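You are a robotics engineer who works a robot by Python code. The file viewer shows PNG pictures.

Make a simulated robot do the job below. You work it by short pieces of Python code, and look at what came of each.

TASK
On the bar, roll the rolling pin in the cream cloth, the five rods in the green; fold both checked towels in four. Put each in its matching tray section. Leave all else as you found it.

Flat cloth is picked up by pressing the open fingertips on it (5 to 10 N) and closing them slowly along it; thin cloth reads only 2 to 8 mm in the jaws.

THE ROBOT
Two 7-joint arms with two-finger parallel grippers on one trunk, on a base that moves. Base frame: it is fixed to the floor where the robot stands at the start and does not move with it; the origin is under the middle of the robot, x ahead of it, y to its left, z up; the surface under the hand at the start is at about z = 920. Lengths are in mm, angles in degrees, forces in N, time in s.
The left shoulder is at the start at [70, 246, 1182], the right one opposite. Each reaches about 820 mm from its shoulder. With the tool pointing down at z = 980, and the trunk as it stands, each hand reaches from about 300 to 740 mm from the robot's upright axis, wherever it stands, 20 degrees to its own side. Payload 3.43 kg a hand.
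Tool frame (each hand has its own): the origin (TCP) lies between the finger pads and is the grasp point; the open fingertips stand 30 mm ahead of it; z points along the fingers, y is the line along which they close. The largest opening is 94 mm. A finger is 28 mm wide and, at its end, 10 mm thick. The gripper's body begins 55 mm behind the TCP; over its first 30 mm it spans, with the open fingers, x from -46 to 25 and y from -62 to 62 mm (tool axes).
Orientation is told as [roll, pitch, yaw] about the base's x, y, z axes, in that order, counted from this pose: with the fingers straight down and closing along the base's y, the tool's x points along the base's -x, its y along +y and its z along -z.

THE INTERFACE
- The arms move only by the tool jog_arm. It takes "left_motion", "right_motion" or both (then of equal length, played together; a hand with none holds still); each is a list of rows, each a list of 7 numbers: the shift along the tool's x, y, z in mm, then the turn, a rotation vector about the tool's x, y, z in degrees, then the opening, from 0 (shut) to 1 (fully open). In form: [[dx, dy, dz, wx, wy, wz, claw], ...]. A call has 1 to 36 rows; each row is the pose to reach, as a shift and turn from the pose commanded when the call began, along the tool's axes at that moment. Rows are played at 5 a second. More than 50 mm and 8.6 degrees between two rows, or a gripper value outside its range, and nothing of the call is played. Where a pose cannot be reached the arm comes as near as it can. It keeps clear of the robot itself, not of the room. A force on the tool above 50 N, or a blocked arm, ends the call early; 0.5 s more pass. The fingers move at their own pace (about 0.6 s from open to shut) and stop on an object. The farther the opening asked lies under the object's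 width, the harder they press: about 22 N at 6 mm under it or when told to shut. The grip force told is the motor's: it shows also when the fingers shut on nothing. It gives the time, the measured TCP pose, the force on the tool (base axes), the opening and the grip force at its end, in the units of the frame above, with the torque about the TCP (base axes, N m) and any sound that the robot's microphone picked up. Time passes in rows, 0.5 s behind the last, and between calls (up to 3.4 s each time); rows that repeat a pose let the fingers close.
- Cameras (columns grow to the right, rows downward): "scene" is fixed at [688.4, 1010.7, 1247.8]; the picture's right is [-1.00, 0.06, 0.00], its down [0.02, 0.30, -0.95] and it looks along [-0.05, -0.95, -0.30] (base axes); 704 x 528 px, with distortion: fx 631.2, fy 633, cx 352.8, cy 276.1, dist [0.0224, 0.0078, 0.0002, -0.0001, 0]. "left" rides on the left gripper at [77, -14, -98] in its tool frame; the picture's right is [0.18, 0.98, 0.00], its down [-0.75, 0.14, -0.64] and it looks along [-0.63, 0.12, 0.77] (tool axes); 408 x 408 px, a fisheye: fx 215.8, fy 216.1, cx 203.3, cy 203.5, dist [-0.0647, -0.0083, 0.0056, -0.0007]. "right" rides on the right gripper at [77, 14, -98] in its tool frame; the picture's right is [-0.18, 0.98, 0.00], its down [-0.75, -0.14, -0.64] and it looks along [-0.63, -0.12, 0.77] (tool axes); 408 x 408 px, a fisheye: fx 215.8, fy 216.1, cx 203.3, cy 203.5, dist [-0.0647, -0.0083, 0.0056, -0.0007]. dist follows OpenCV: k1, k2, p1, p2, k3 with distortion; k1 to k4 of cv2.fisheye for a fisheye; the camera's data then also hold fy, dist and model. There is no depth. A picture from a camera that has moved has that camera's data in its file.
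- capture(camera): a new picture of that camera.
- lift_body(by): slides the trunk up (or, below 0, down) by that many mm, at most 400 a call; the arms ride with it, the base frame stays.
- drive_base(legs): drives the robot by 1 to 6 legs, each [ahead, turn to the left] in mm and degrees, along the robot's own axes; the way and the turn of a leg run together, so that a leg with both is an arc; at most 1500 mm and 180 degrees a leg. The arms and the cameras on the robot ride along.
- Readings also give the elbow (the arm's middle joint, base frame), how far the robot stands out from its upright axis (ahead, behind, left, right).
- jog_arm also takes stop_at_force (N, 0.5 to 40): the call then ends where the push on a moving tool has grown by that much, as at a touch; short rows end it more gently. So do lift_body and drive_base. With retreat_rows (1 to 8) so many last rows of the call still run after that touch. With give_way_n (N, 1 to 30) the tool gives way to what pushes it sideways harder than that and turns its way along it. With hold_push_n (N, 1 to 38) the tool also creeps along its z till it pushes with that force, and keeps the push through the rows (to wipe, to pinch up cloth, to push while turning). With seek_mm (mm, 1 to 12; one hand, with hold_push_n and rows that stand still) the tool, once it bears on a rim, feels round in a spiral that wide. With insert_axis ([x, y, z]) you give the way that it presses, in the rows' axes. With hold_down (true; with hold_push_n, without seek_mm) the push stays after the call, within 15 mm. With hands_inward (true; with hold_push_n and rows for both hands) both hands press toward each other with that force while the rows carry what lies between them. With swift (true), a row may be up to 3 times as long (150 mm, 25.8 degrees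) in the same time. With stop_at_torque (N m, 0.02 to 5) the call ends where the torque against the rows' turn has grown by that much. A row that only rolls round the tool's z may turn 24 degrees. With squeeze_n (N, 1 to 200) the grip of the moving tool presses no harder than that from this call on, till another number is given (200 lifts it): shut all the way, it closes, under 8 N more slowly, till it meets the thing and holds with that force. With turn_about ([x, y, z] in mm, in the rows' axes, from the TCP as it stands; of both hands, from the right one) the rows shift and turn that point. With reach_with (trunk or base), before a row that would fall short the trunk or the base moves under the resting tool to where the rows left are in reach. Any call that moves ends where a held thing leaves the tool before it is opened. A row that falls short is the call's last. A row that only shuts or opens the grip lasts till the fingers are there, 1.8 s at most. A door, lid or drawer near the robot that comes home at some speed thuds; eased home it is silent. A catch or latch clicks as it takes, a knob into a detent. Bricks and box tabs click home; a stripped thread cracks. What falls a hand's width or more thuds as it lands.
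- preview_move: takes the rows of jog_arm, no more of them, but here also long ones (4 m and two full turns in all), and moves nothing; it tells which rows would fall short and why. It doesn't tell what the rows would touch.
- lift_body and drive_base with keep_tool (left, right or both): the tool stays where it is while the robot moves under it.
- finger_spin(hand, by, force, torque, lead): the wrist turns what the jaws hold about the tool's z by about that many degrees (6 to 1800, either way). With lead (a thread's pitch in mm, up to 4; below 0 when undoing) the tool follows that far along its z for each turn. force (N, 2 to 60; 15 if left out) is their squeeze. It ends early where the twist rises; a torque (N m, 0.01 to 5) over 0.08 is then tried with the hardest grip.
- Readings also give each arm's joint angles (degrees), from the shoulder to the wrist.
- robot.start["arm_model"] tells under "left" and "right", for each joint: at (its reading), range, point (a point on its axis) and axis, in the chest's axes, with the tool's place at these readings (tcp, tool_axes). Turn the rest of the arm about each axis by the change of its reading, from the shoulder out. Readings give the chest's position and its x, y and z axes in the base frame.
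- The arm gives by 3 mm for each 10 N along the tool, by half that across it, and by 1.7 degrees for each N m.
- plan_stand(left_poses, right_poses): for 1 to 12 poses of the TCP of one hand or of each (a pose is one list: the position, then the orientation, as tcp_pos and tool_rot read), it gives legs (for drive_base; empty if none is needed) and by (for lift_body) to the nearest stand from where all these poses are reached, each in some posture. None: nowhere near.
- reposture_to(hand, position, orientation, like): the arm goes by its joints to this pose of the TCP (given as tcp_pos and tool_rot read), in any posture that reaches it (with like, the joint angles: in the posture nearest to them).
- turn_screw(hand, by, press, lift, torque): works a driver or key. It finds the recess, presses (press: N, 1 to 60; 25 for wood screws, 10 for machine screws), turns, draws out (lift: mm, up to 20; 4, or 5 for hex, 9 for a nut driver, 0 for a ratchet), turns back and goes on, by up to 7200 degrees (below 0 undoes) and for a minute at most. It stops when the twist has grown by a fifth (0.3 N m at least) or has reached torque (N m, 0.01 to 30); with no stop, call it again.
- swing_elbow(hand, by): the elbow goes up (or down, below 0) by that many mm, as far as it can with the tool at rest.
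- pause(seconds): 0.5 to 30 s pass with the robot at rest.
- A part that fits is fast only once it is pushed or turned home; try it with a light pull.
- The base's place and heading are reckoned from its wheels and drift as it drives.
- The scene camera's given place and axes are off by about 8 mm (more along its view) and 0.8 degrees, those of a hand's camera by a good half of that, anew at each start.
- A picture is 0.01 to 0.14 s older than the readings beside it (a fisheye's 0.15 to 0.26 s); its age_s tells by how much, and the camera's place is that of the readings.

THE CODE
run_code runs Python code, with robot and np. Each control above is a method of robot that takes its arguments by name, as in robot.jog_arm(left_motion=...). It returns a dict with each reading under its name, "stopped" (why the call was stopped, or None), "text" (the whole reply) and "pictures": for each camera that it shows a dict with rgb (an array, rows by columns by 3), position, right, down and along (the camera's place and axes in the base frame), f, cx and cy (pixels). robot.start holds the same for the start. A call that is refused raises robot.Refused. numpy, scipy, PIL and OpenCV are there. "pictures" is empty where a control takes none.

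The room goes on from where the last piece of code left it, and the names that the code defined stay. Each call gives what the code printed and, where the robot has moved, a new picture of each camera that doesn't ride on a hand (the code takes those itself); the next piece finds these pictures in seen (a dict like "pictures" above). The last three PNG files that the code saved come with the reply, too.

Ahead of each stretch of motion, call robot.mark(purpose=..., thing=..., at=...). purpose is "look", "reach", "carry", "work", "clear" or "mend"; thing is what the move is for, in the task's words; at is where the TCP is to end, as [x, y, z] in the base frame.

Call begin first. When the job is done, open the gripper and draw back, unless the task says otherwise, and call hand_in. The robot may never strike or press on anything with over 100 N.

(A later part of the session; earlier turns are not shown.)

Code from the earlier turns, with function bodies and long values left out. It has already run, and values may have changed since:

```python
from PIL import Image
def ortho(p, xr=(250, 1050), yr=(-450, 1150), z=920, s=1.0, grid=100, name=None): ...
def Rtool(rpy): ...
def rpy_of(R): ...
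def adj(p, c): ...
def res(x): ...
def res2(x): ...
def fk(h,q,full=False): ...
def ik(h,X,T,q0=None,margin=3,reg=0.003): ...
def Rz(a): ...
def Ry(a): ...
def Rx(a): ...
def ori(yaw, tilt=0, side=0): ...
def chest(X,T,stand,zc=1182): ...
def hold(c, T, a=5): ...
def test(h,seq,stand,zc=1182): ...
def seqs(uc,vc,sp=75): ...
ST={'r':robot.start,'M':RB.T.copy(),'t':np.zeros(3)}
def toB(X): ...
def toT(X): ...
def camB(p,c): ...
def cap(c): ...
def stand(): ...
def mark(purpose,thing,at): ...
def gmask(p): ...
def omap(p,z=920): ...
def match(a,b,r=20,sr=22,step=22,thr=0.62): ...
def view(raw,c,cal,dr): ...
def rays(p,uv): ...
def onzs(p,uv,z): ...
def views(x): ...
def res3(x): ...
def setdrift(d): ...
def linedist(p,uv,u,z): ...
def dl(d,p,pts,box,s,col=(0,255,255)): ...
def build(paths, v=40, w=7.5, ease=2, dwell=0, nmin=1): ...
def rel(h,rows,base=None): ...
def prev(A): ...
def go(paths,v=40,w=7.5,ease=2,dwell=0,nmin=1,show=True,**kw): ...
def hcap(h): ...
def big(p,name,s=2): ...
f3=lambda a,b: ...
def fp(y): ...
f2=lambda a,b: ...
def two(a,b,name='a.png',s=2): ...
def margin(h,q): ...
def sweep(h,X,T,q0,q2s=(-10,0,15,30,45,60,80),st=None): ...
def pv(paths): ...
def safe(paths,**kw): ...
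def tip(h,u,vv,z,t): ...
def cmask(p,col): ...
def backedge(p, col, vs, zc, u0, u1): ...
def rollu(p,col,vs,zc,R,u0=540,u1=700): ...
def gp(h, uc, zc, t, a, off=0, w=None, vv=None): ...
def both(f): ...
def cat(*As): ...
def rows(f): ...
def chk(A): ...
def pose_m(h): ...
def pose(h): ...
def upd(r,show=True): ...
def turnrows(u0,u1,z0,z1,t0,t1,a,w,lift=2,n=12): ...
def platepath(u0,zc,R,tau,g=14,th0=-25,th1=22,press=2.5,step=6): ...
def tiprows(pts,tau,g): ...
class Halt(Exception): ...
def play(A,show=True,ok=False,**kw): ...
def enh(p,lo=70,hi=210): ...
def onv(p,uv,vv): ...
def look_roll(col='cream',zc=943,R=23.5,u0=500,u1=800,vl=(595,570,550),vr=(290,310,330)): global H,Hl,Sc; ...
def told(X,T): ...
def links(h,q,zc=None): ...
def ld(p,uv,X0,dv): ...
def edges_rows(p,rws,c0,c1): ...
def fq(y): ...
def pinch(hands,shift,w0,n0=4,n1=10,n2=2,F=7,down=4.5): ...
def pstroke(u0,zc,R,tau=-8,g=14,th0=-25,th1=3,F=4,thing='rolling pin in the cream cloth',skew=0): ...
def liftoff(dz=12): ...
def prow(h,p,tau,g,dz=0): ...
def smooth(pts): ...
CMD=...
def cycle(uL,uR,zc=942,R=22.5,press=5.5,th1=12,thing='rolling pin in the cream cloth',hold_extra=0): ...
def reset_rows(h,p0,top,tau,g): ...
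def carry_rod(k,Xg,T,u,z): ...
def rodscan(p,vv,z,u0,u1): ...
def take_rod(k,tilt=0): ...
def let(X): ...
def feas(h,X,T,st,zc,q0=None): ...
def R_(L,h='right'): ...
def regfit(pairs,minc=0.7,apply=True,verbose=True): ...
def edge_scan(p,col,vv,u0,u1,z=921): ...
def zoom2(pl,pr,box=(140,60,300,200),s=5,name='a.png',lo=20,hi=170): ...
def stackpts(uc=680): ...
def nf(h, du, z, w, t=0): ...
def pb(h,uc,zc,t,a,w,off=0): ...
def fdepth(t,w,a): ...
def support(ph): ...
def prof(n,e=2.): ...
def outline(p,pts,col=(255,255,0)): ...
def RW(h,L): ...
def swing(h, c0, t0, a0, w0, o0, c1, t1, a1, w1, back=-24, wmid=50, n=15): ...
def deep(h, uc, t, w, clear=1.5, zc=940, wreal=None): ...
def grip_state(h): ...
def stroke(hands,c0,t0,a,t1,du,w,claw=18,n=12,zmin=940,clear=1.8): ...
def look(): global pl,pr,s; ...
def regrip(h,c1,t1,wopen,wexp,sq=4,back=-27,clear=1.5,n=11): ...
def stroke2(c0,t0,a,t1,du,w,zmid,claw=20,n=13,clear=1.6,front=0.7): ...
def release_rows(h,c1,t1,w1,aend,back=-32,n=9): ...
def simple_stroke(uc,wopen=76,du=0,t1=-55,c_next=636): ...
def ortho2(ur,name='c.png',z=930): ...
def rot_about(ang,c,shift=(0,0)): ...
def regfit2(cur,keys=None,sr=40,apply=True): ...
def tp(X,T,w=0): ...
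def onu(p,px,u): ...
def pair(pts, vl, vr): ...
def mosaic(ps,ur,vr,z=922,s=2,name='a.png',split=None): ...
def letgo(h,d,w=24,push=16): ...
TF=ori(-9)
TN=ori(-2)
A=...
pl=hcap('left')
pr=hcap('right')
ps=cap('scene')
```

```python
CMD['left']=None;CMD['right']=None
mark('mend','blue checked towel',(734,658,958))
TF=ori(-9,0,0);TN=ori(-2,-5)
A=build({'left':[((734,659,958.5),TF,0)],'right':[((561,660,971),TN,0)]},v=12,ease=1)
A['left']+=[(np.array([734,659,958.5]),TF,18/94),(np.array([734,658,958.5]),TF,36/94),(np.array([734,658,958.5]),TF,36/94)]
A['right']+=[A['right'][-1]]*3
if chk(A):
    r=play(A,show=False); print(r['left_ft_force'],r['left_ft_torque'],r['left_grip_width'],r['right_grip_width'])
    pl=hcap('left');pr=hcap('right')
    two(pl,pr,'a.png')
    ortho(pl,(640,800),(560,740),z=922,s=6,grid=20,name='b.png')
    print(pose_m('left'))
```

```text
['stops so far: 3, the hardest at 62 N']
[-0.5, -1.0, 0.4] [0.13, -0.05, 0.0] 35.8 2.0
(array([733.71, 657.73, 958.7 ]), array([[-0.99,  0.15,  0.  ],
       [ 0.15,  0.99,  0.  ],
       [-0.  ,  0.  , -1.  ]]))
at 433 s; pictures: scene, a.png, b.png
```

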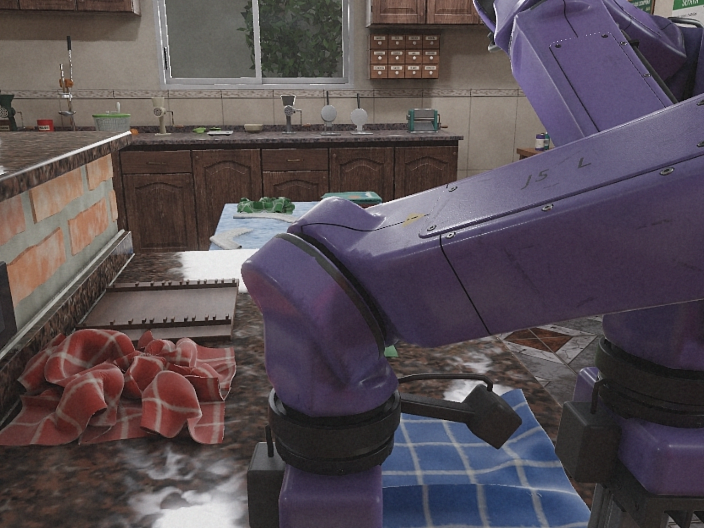

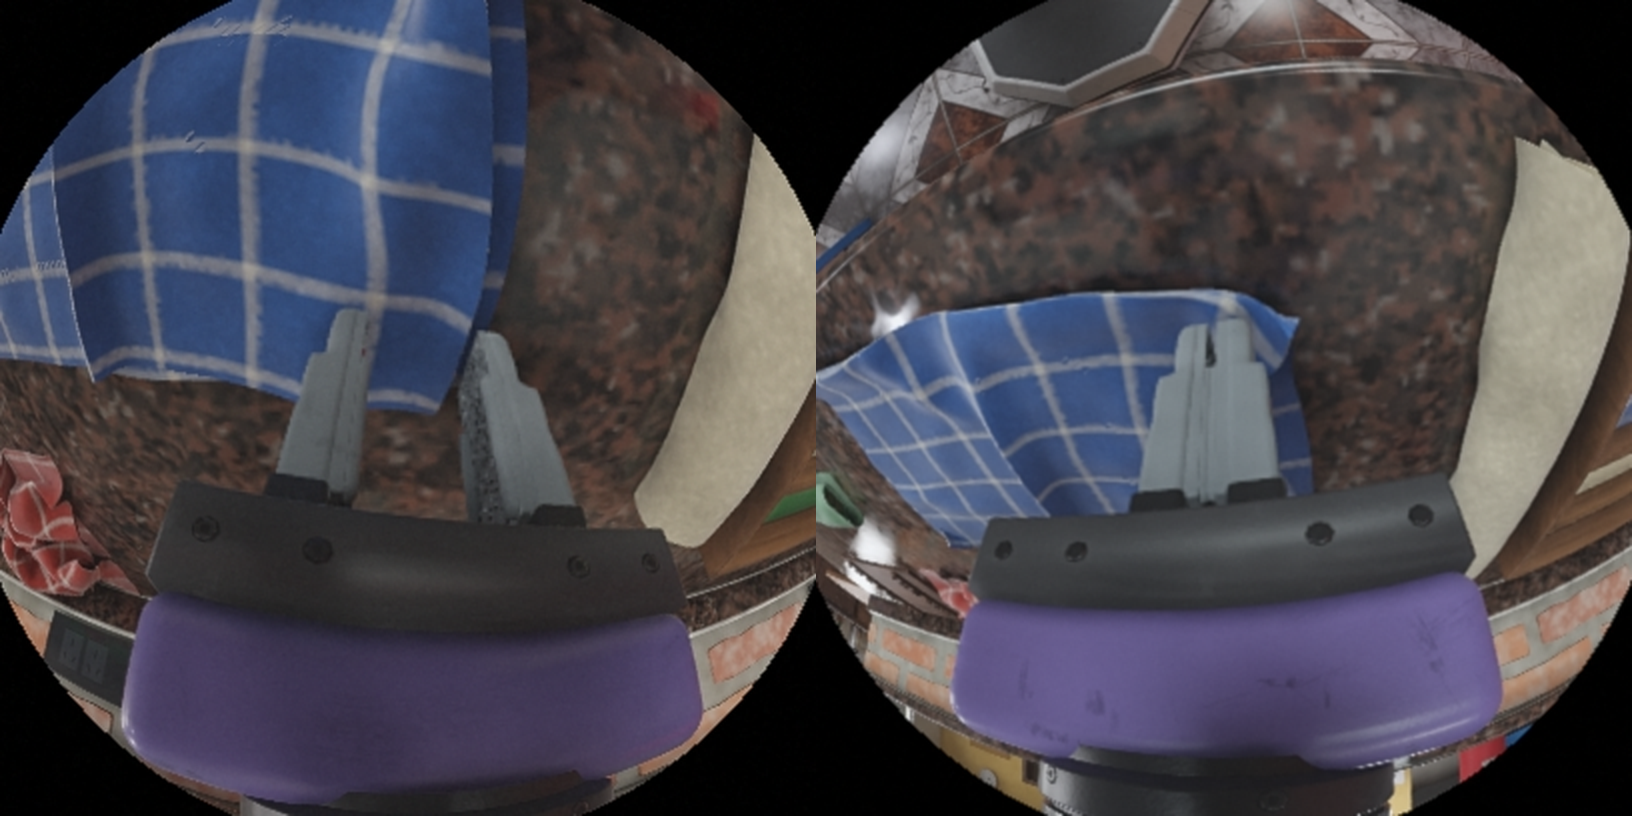

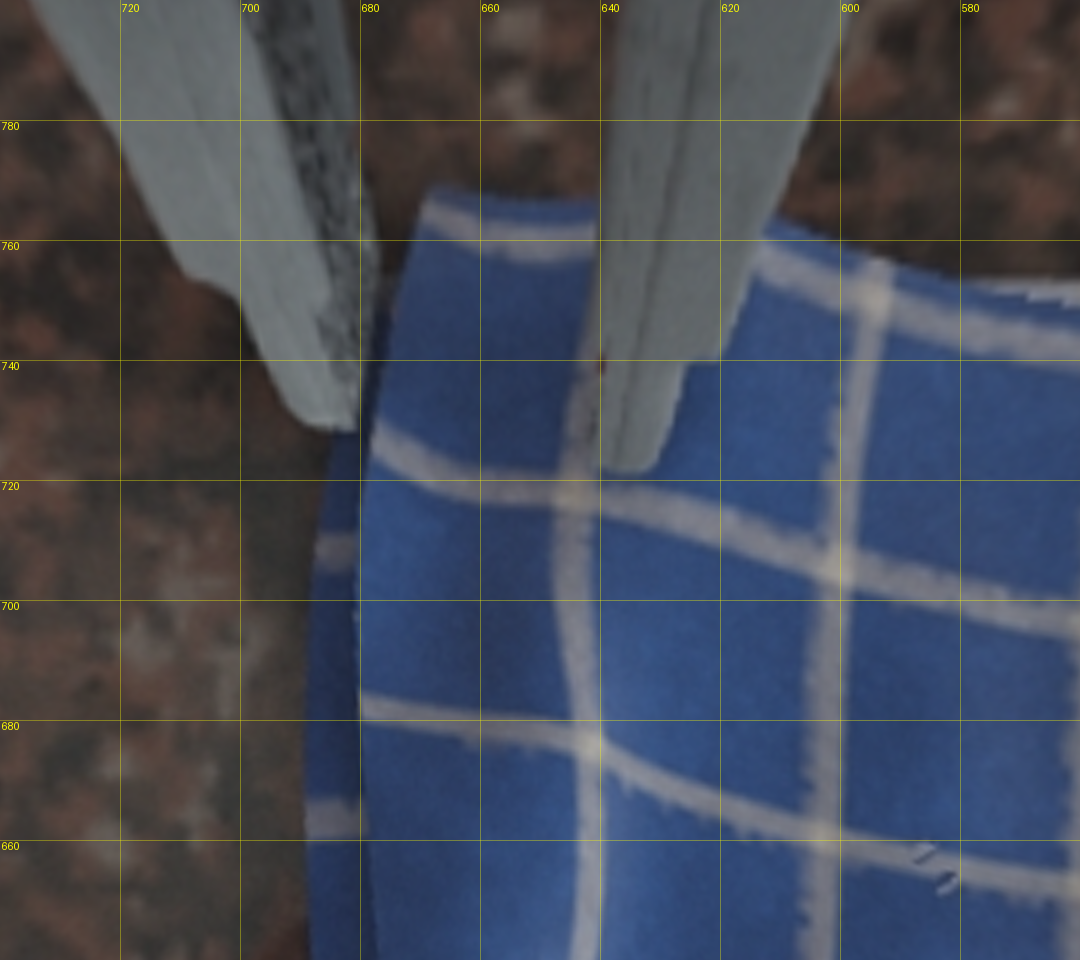

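```python
r0=ST['r']; F0=np.array(r0['left_ft_force']); M0=np.array(r0['left_ft_torque'])
mark('reach','blue checked towel',(733,655,952))
TF=ori(-9,0,-1.3)
X=np.array([733.2,655.3,954.0])
r=play({'left':[(X+[0,0,2.5],TF,36/94)]+[(X,TF,36/94)]*4},show=False,hold_push_n=8)
F=np.array(r['left_ft_force'])-F0; M=np.array(r['left_ft_torque'])-M0
print(F,M,pose_m('left'),r['left_tool_rot'])
Xm,Tm=pose_m('left')
Rb=ST['M'][:3,:3] if ST['M'].shape[0]>2 else None
print(ST['M'])
pl=hcap('left'); ortho(pl,(640,800),(560,740),z=922,s=6,grid=20,name='b.png')
```

```text
['stops so far: 3, the hardest at 62 N']
[1.  0.8 8.3] [0.12 0.1  0.01] (array([733.12, 655.16, 951.8 ]), array([[-0.99,  0.15,  0.01],
       [ 0.15,  0.99, -0.02],
       [-0.01, -0.02, -1.  ]])) [-1.3, -0.5, -4.5]
[[ 1.    0.07  0.  ]
 [-0.07  1.    0.  ]
 [ 0.    0.    1.  ]]
at 434 s; pictures: scene, b.png
```

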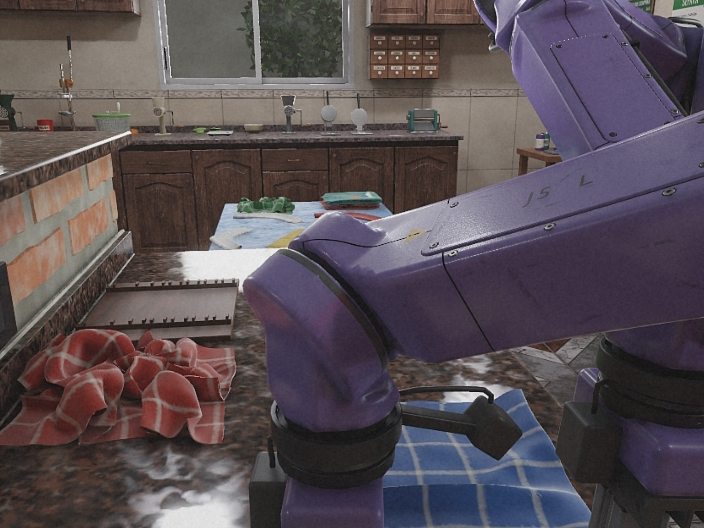

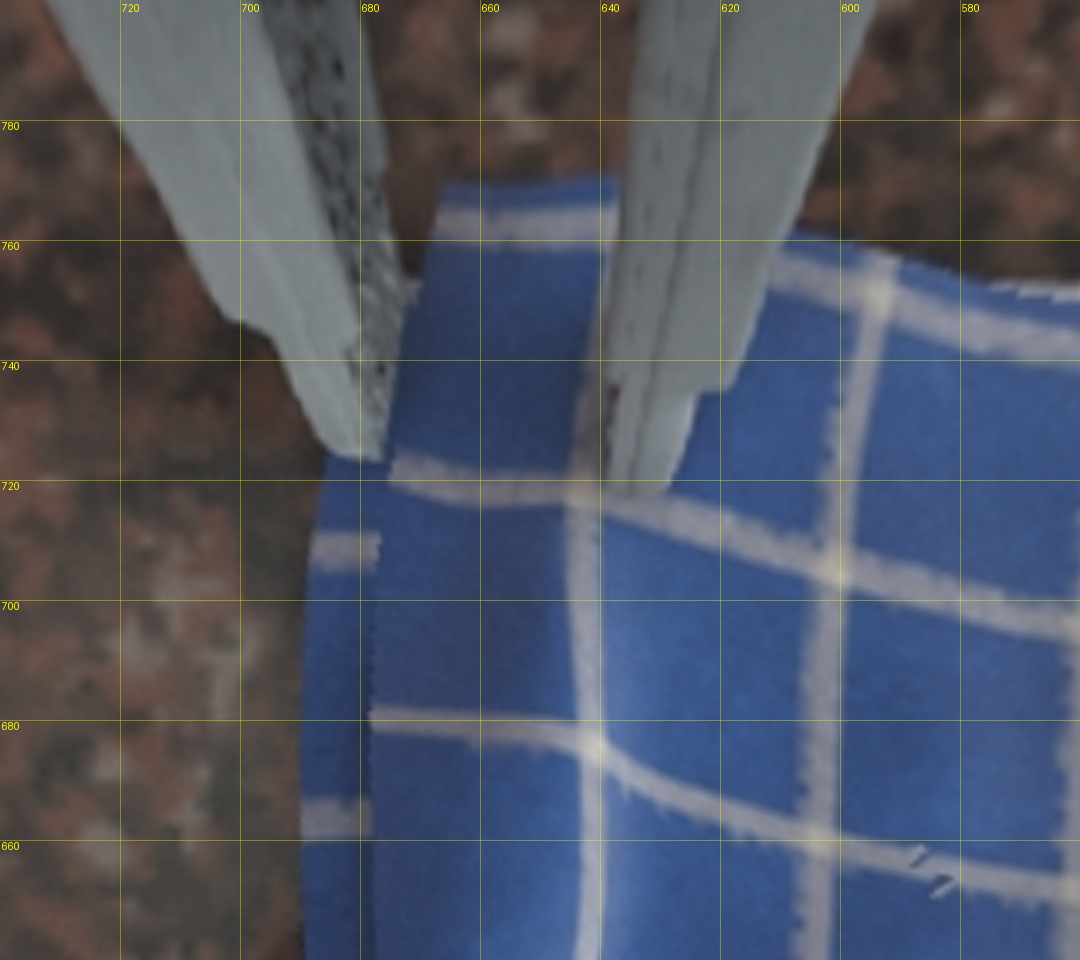

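```python
CMD['left']=None
mark('work','blue checked towel',(731,637,975))
X,T=pose('left'); c=T[:,1].copy(); c[2]=0
n=10
rw=[]
for k in range(1,n+2):
    f=min(k,n)/n
    Tk=Rx(-1.0*f**2)@T
    rw.append((X-c*18*f,Tk,36/94*(1-(k-1)/n)))
rw+=[rw[-1]]*2
r=play({'left':rw},show=False,hold_push_n=8)
print(np.array(r['left_ft_force'])-F0,np.array(r['left_ft_torque'])-M0,r['left_grip_width'],pose_m('left')[0])
pl0=hcap('left')
CMD['left']=None
X,T=pose('left'); TF=ori(-9)
r=go({'left':[(X+[0,0,22],TF,0)]},v=14,ease=1,show=False)
print(r['left_grip_width'])
pl=hcap('left'); two(pl0,pl,'a.png')
```

```text
['stops so far: 3, the hardest at 62 N']
[-1.2  2.2  7.9] [-0.04  0.02  0.01] 2.8 [730.74 637.99 951.8 ]
   ['stops so far: 3, the hardest at 62 N']
2.8
at 438 s; pictures: scene, a.png
```

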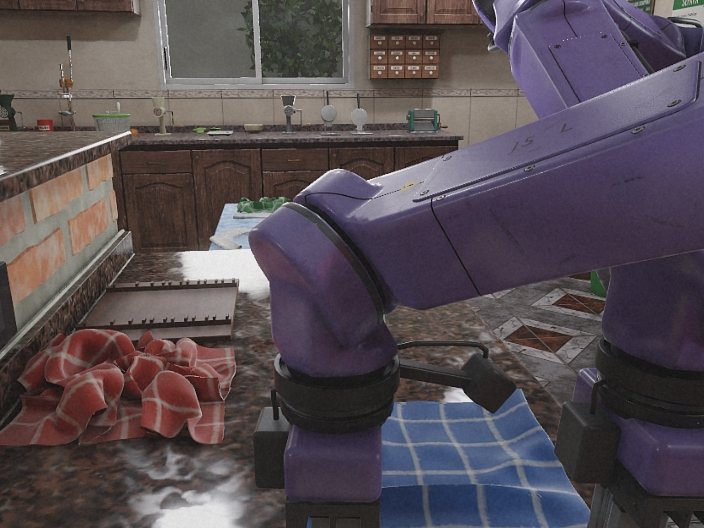

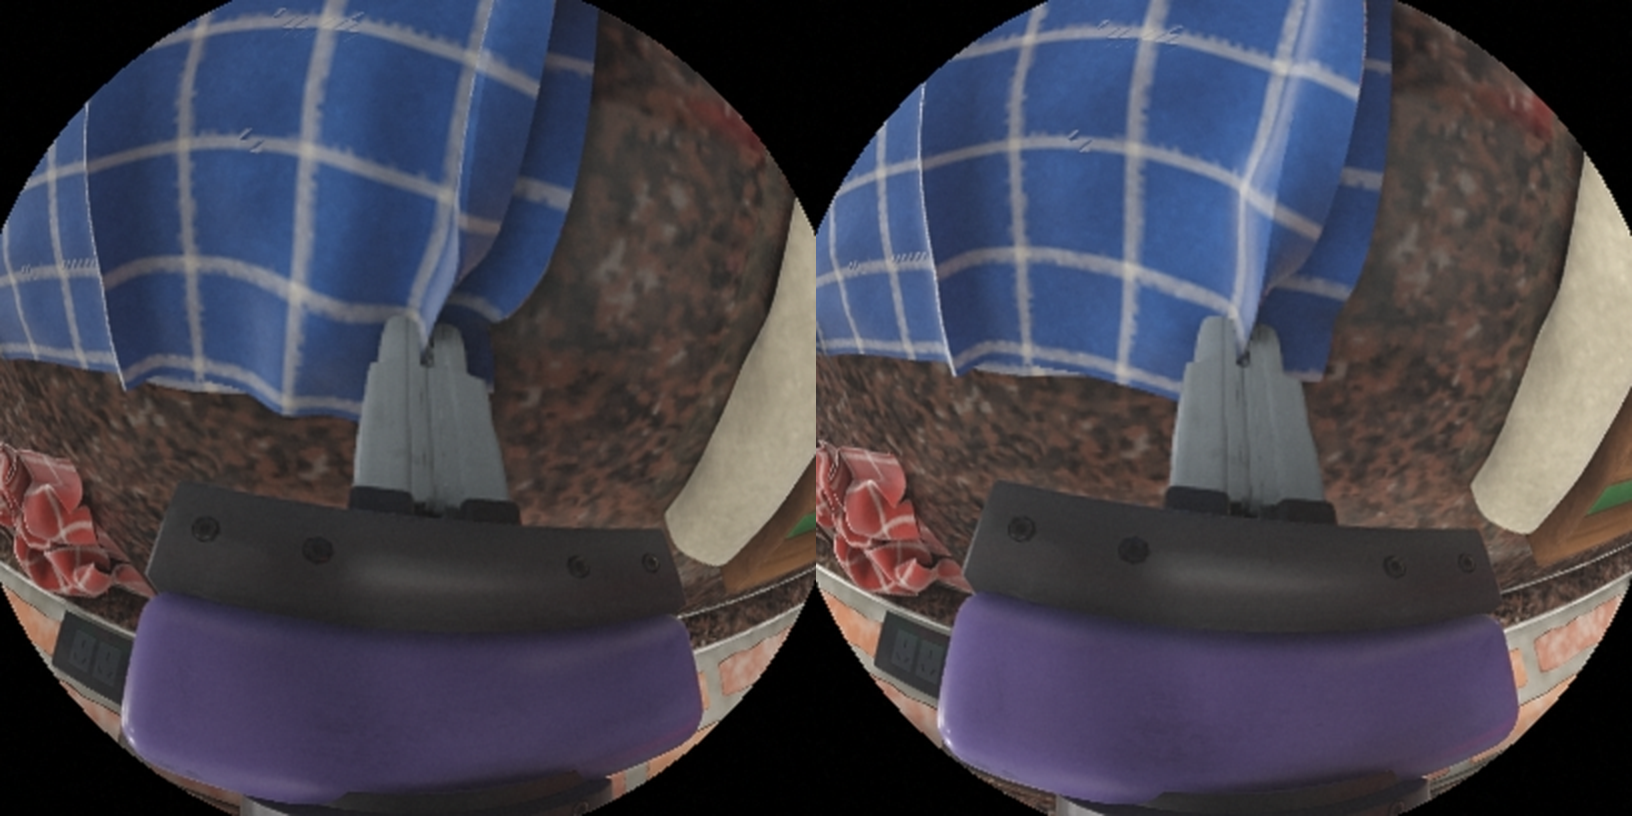

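```python
pl=hcap('left');pr=hcap('right');ps=cap('scene')
ims=[ortho(p,(640,800),(480,740),z=922,s=4,grid=20) for p in (pl0,pl)]
W=Image.new('RGB',(ims[0].width,ims[0].height*2))
for i,im in enumerate(ims): W.paste(im,(0,i*im.height))
W.save('b.png')
two(pl,pr,'a.png')
```

```text
at 438 s; pictures: b.png, a.png
```

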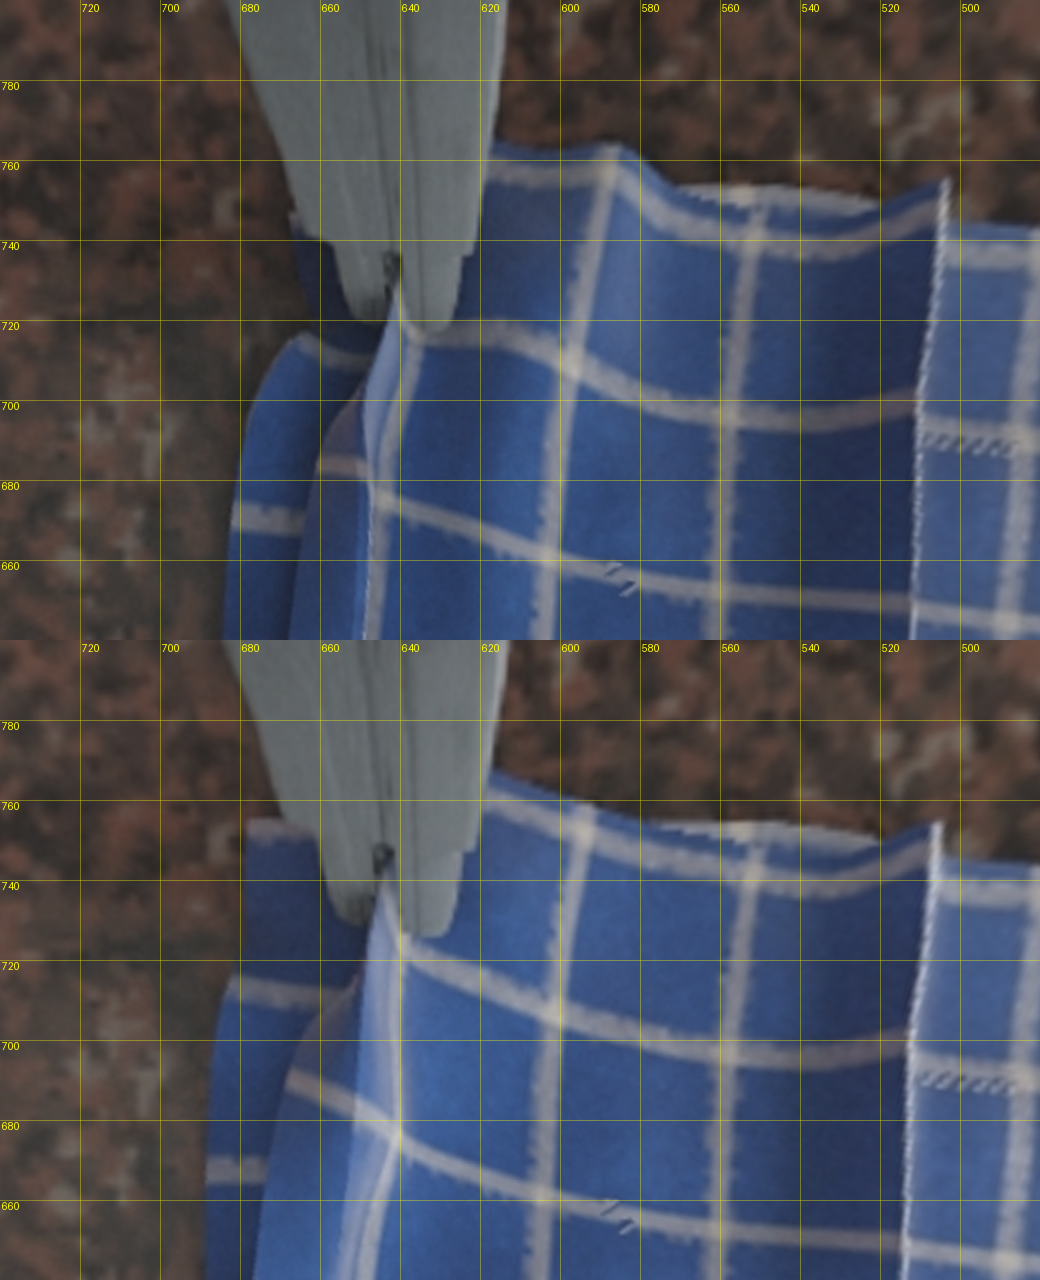

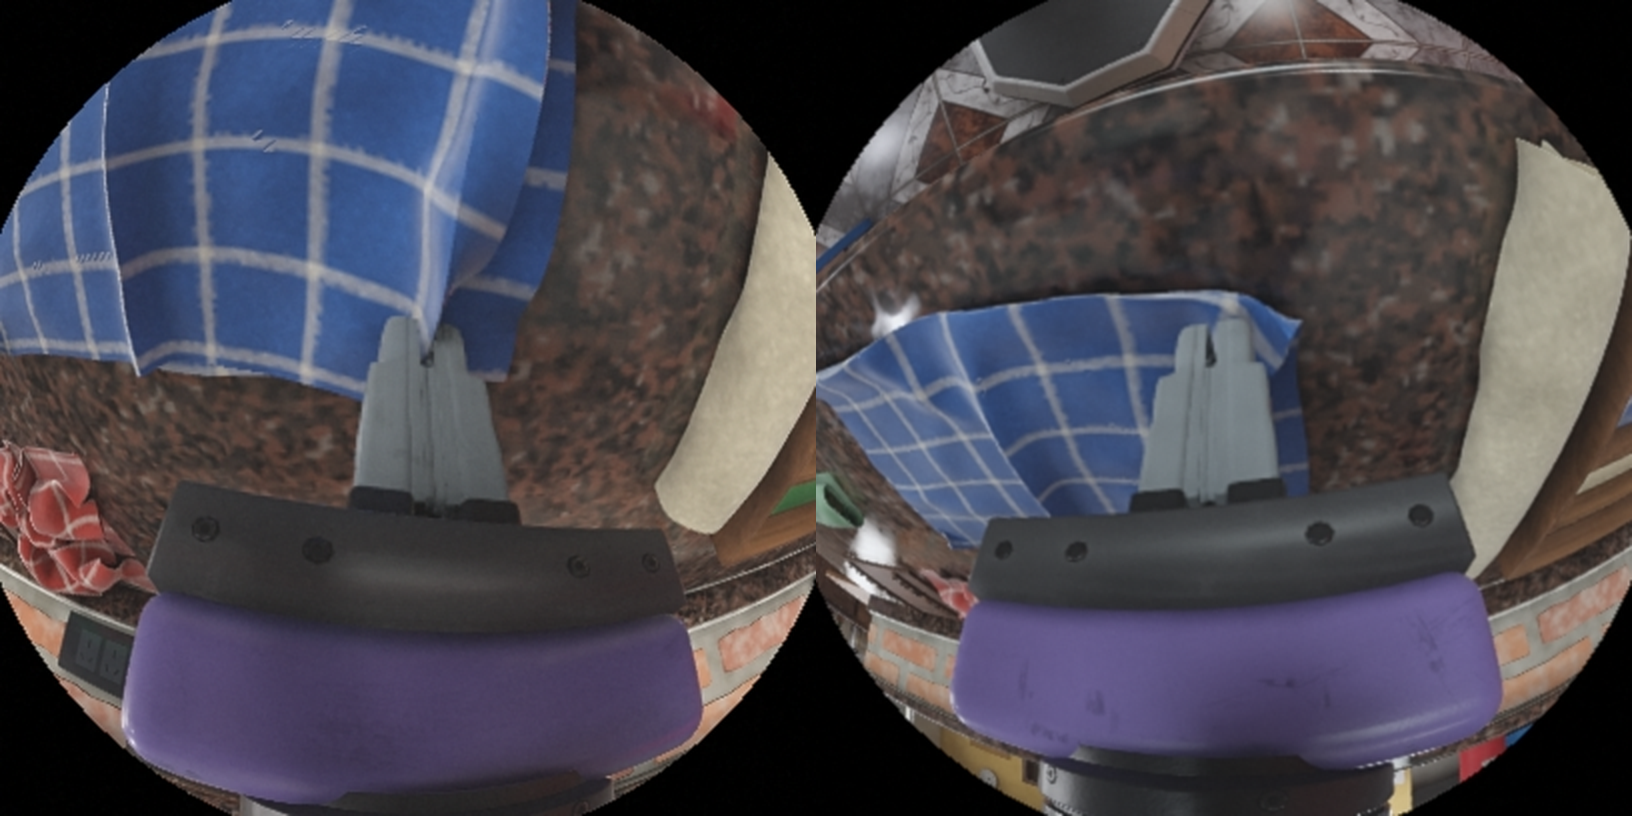

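```python
mark('mend','blue checked towel',(730,638,958))
TF=ori(-9,0,-0.55)
A={'left':[(np.array([729.5,636.5,967.]),TF,0),(np.array([728.5,635.5,960.5]),TF,0),(np.array([728.5,636,959.]),TF,25/94),(np.array([730,638,958.5]),TF,50/94),(np.array([730.6,638.8,958.5]),TF,70/94),(np.array([730.6,638.8,958.5]),TF,70/94)]}
r=play(A,show=False); print(r['left_ft_force'],r['left_ft_torque'],r['left_grip_width'],r['right_grip_width'])
pl=hcap('left');pr=hcap('right')
two(pl,pr,'a.png')
ortho(pl,(640,800),(540,740),z=922,s=6,grid=20,name='b.png')
print(pose_m('left'))
```

```text
['stops so far: 3, the hardest at 62 N']
[-0.1, -1.3, 0.3] [0.18, 0.0, 0.01] 69.6 2.0
(array([730.35, 638.12, 958.7 ]), array([[-0.99,  0.15,  0.  ],
       [ 0.15,  0.99, -0.01],
       [-0.  , -0.01, -1.  ]]))
at 439 s; pictures: scene, a.png, b.png
```

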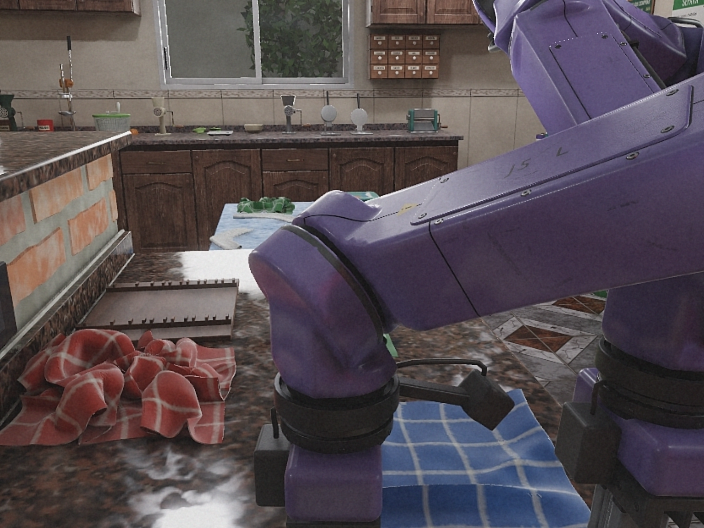

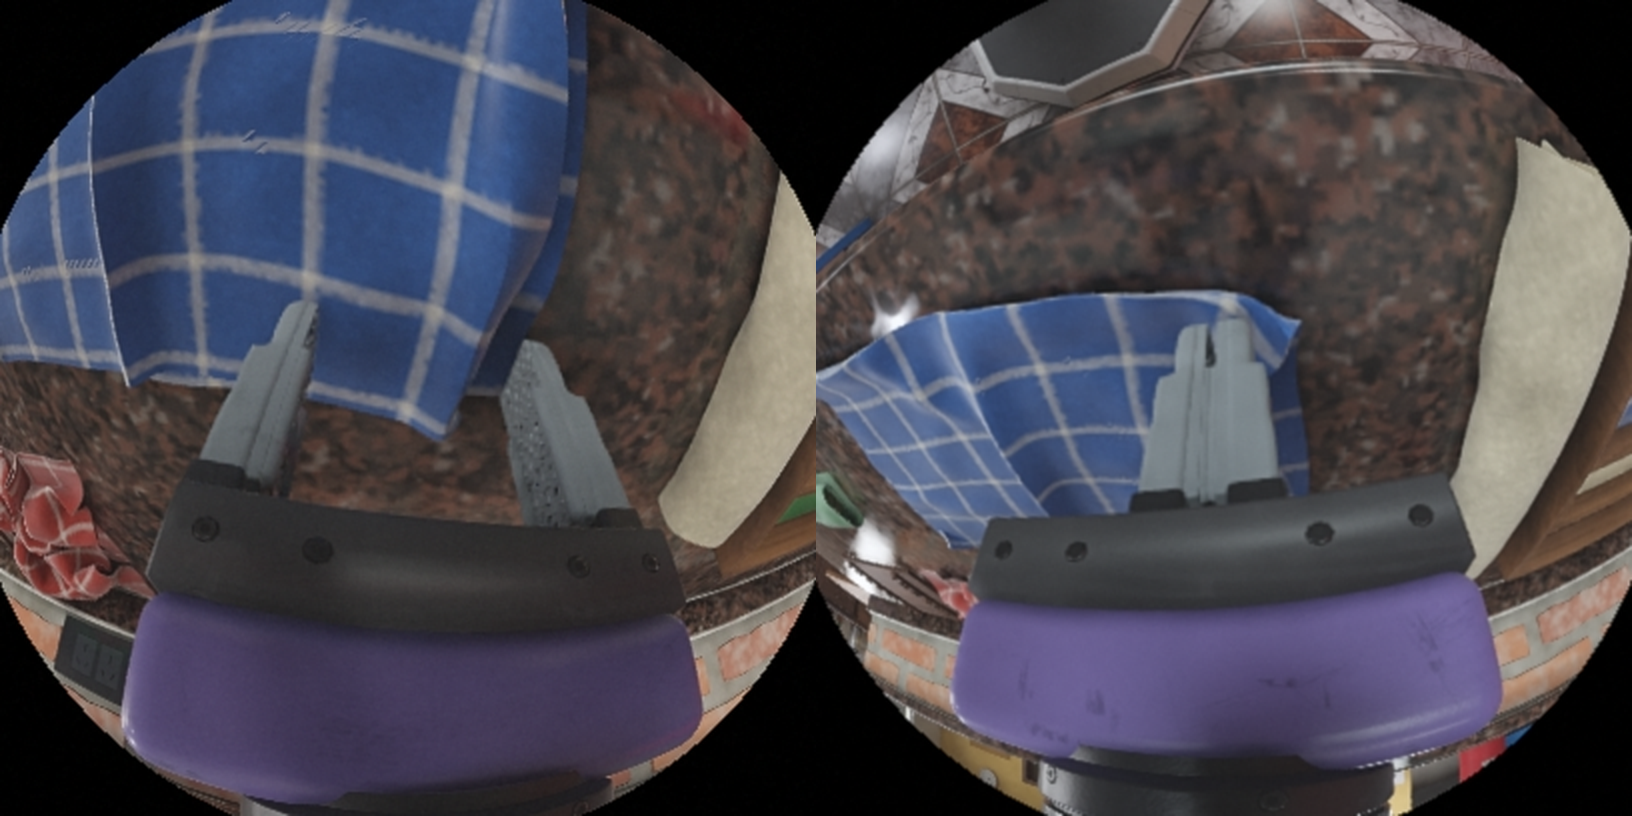

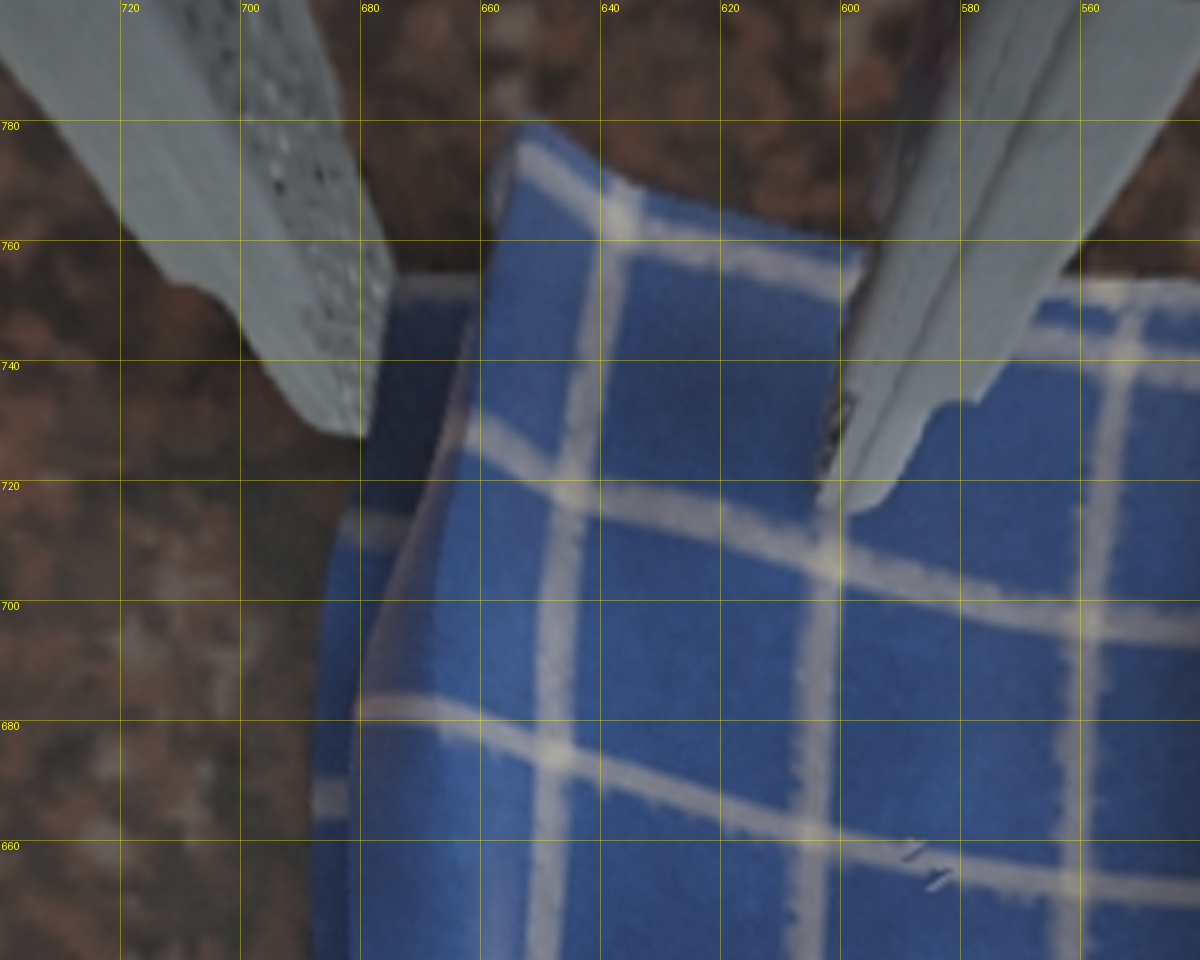

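```python
r0=ST['r']; F0=np.array(r0['left_ft_force']); M0=np.array(r0['left_ft_torque'])
mark('reach','blue checked towel',(730,630,952))
X=np.array([730.0,630.0,954.0])
r=play({'left':[(X+[0,0,4],TF,70/94)]+[(X,TF,70/94)]*4},show=False,hold_push_n=8)
F=np.array(r['left_ft_force'])-F0; M=np.array(r['left_ft_torque'])-M0
print(F,M,'cop',(M[0]-0.03*F[1])/F[2]*1000,(-M[1]-0.03*F[0])/F[2]*1000,pose_m('left')[0],r['left_tool_rot'])
pl=hcap('left'); ortho(pl,(640,800),(540,740),z=922,s=6,grid=20,name='b.png')
```

```text
['stops so far: 3, the hardest at 62 N']
[0.4 1.9 9. ] [-0.23  0.08 -0.02] cop -31.888888888888882 -10.222222222222223 [730.03 629.82 951.7 ] [-0.6, 0.0, -5.0]
at 440 s; pictures: scene, b.png
```

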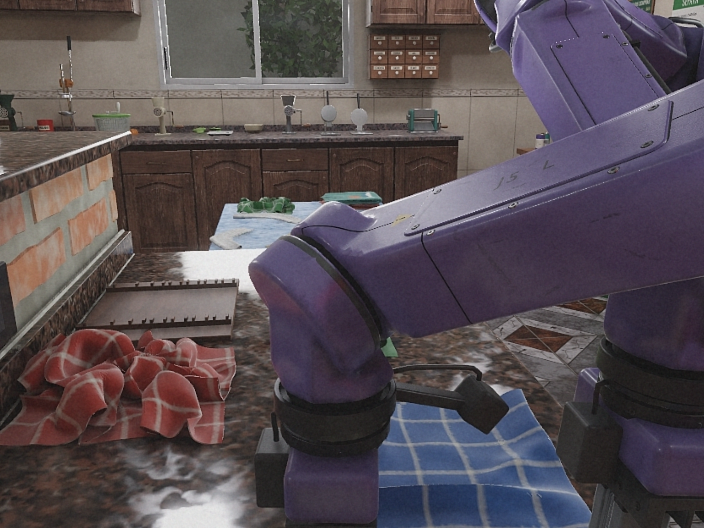

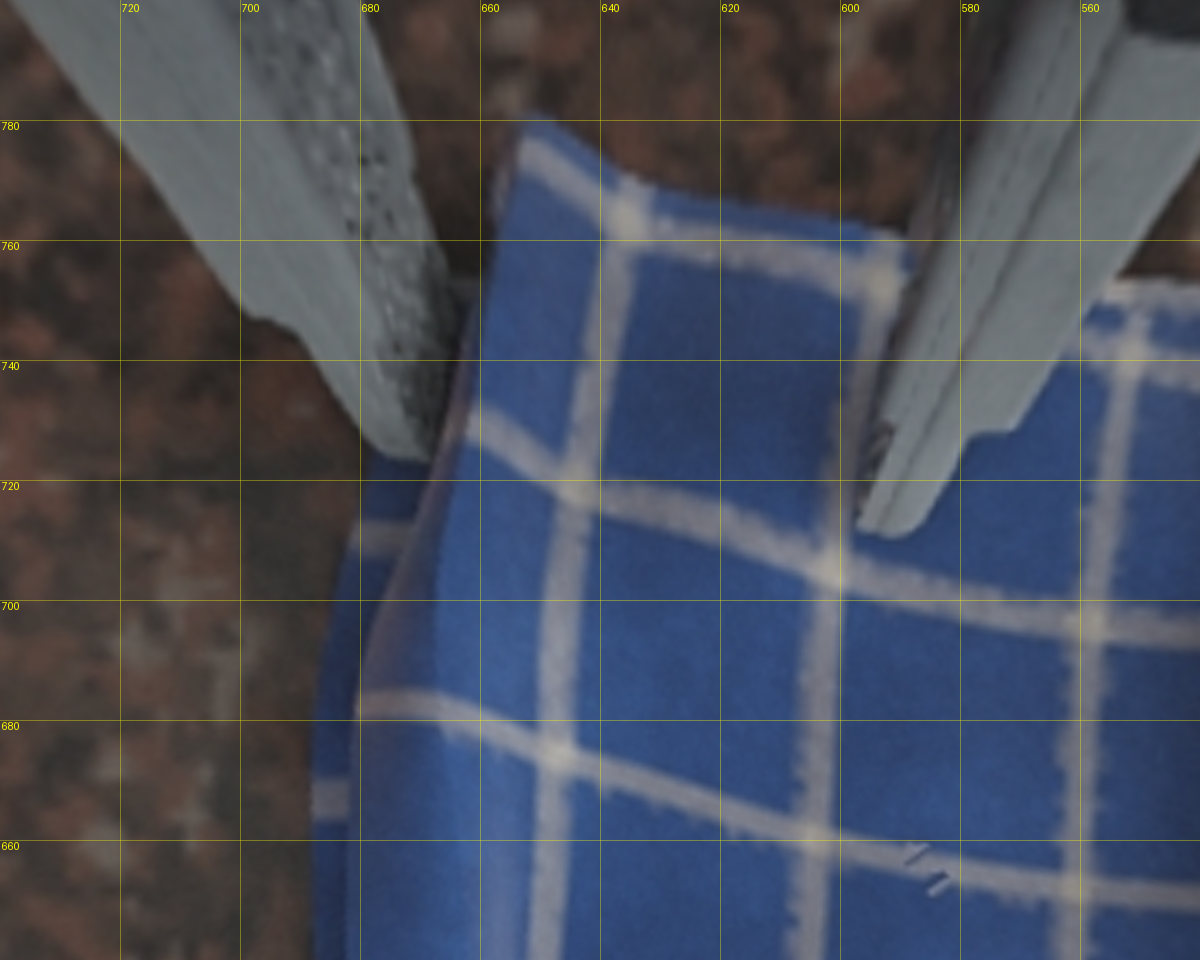

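```python
CMD['left']=None
mark('work','blue checked towel',(725,596,952))
X,T=pose('left'); c=T[:,1].copy(); c[2]=0
T1=Rx(-0.35)@T
rw=[(X,T1,70/94),(X-c*2.5,T1,70/94),(X-c*5,T1,65/94),(X-c*7.5,T1,60/94),(X-c*10,T1,55/94),(X-c*10,T1,50/94),(X-c*10,T1,50/94)]
r=play({'left':rw},show=False,hold_push_n=8)
F=np.array(r['left_ft_force'])-F0; M=np.array(r['left_ft_torque'])-M0
print(F,M,'cop',(M[0]-0.03*F[1])/F[2]*1000,(-M[1]-0.03*F[0])/F[2]*1000,pose_m('left')[0],r['left_tool_rot'],r['left_grip_width'])
pl=hcap('left');pr=hcap('right'); two(pl,pr,'a.png'); ortho(pl,(640,800),(540,740),z=922,s=6,grid=20,name='b.png')
```

```text
['stops so far: 3, the hardest at 62 N']
[-1.   1.3  7.7] [-0.08  0.02 -0.02] cop -15.454545454545453 1.2987012987012985 [728.74 620.59 951.7 ] [-0.8, -0.3, -5.0] 48.6
at 442 s; pictures: scene, a.png, b.png
```

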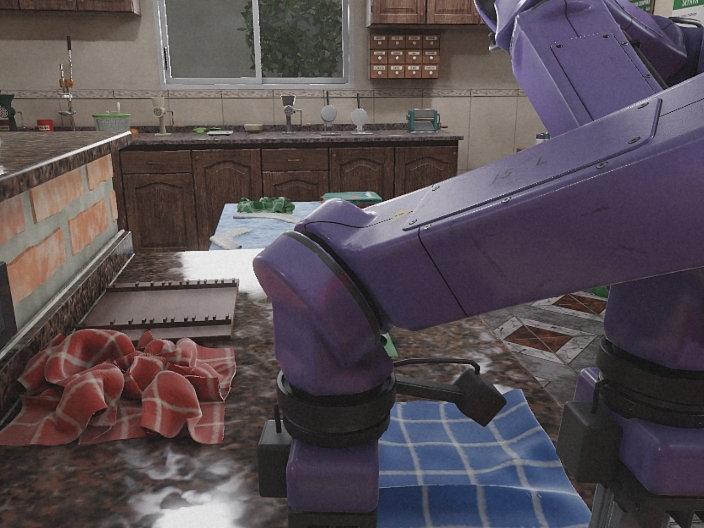

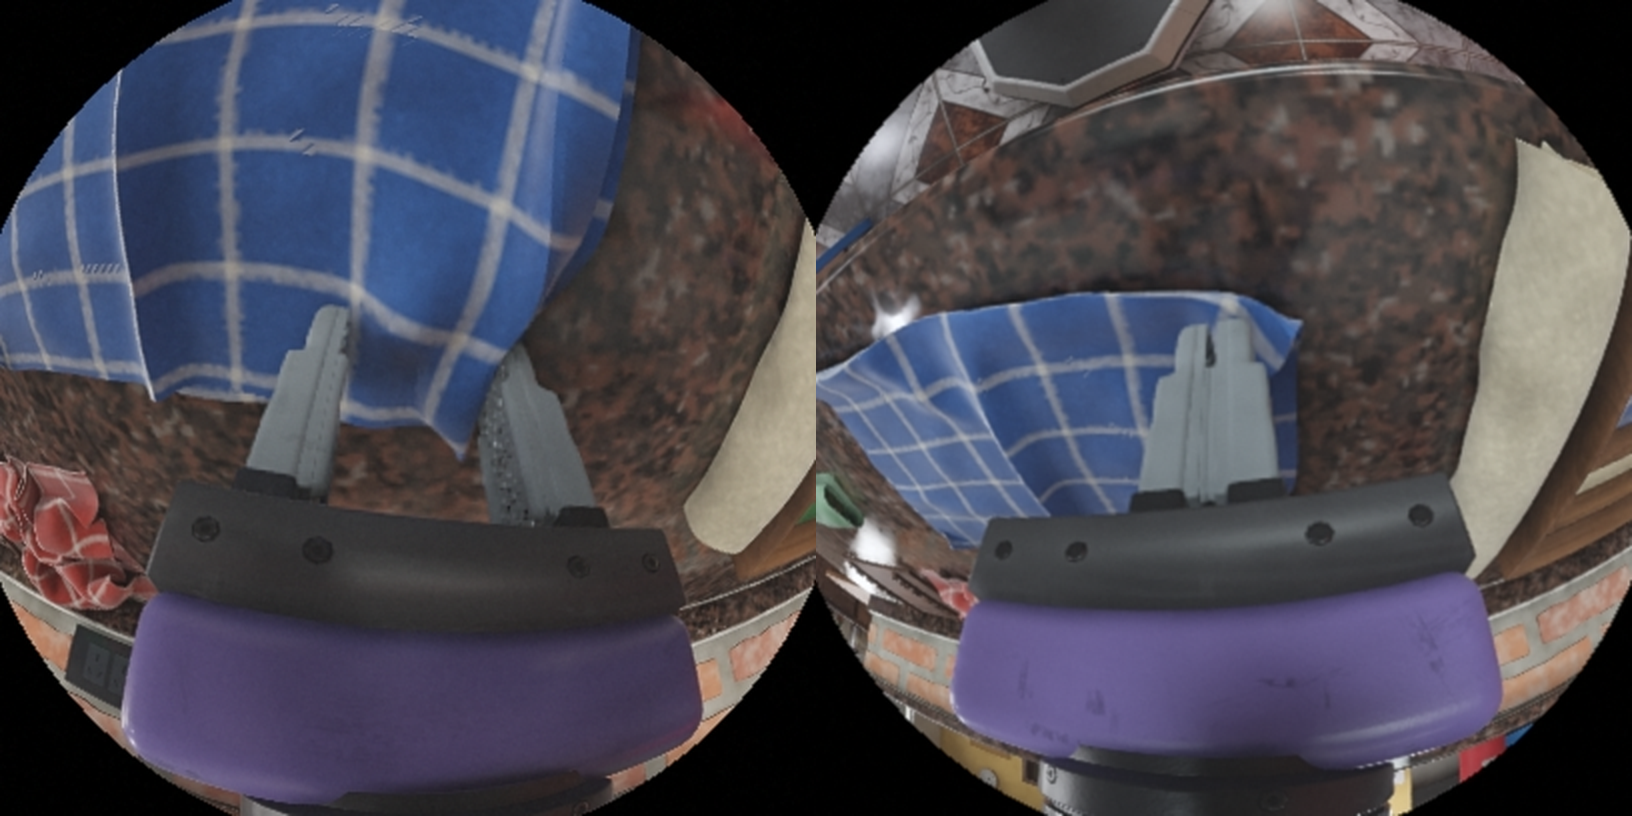

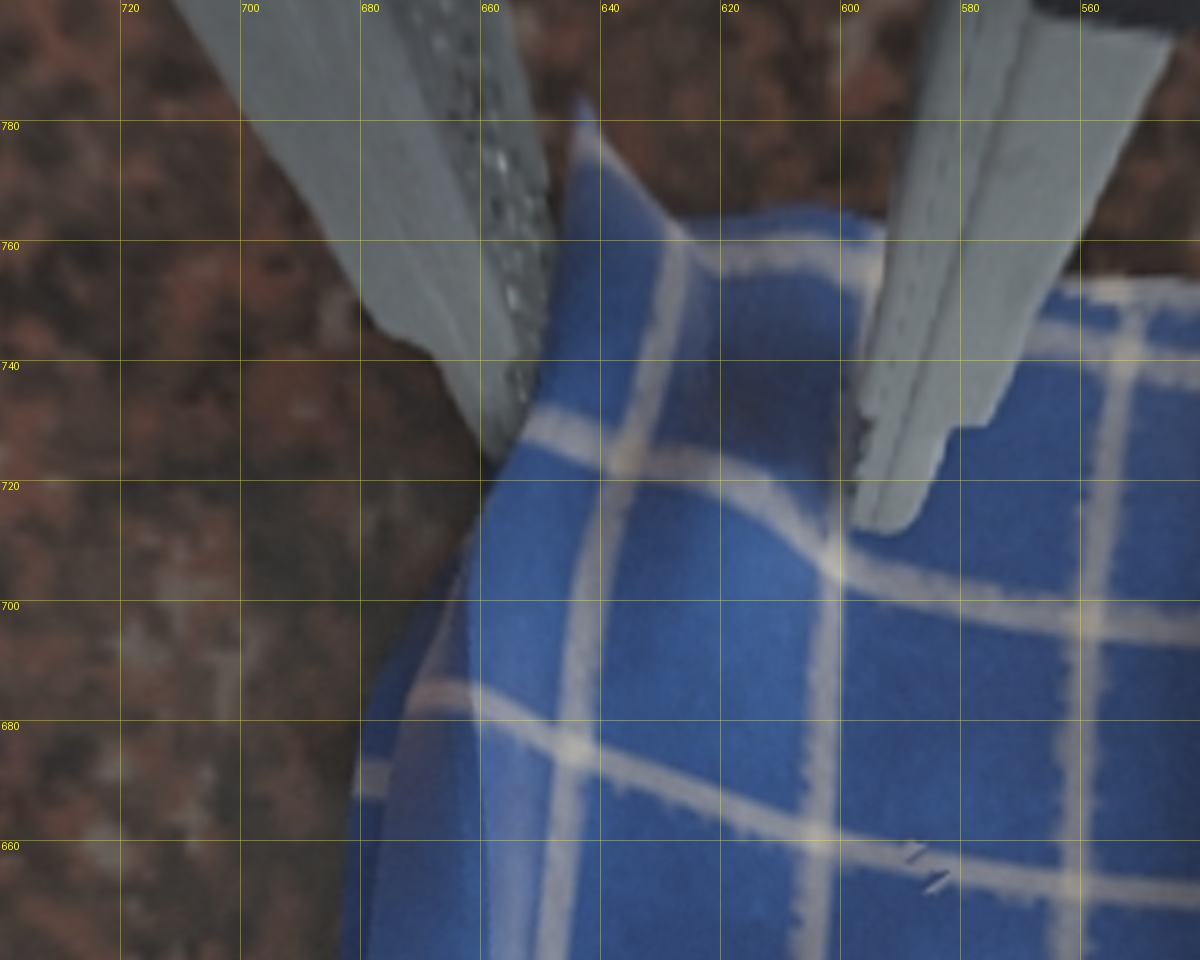

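```python
CMD['left']=None
X,T=pose('left'); c=T[:,1].copy(); c[2]=0
n=9; w0=49
rw=[]
for k in range(1,n+2):
    f=min(k,n)/n
    rw.append((X-c*w0/2*f,Rx(-0.8*f)@T,w0/94*(1-(k-1)/n)))
rw+=[rw[-1]]*2
r=play({'left':rw},show=False,hold_push_n=8)
print(np.array(r['left_ft_force'])-F0,np.array(r['left_ft_torque'])-M0,r['left_grip_width'],pose_m('left')[0])
pl0=hcap('left')
CMD['left']=None
X,T=pose('left'); TF=ori(-9)
r=go({'left':[(X+[2,22,35],TF,0)]},v=18,ease=1,show=False)
print(r['left_grip_width'])
pl=hcap('left'); two(pl0,pl,'a.png'); pr=hcap('right'); two(pl,pr,'b.png')
```

```text
['stops so far: 3, the hardest at 62 N']
[-0.7  1.6  7.4] [-0.06 -0.04 -0.02] 6.8 [724.95 596.71 952.  ]
   ['stops so far: 3, the hardest at 62 N']
6.8
at 451 s; pictures: scene, a.png, b.png
```

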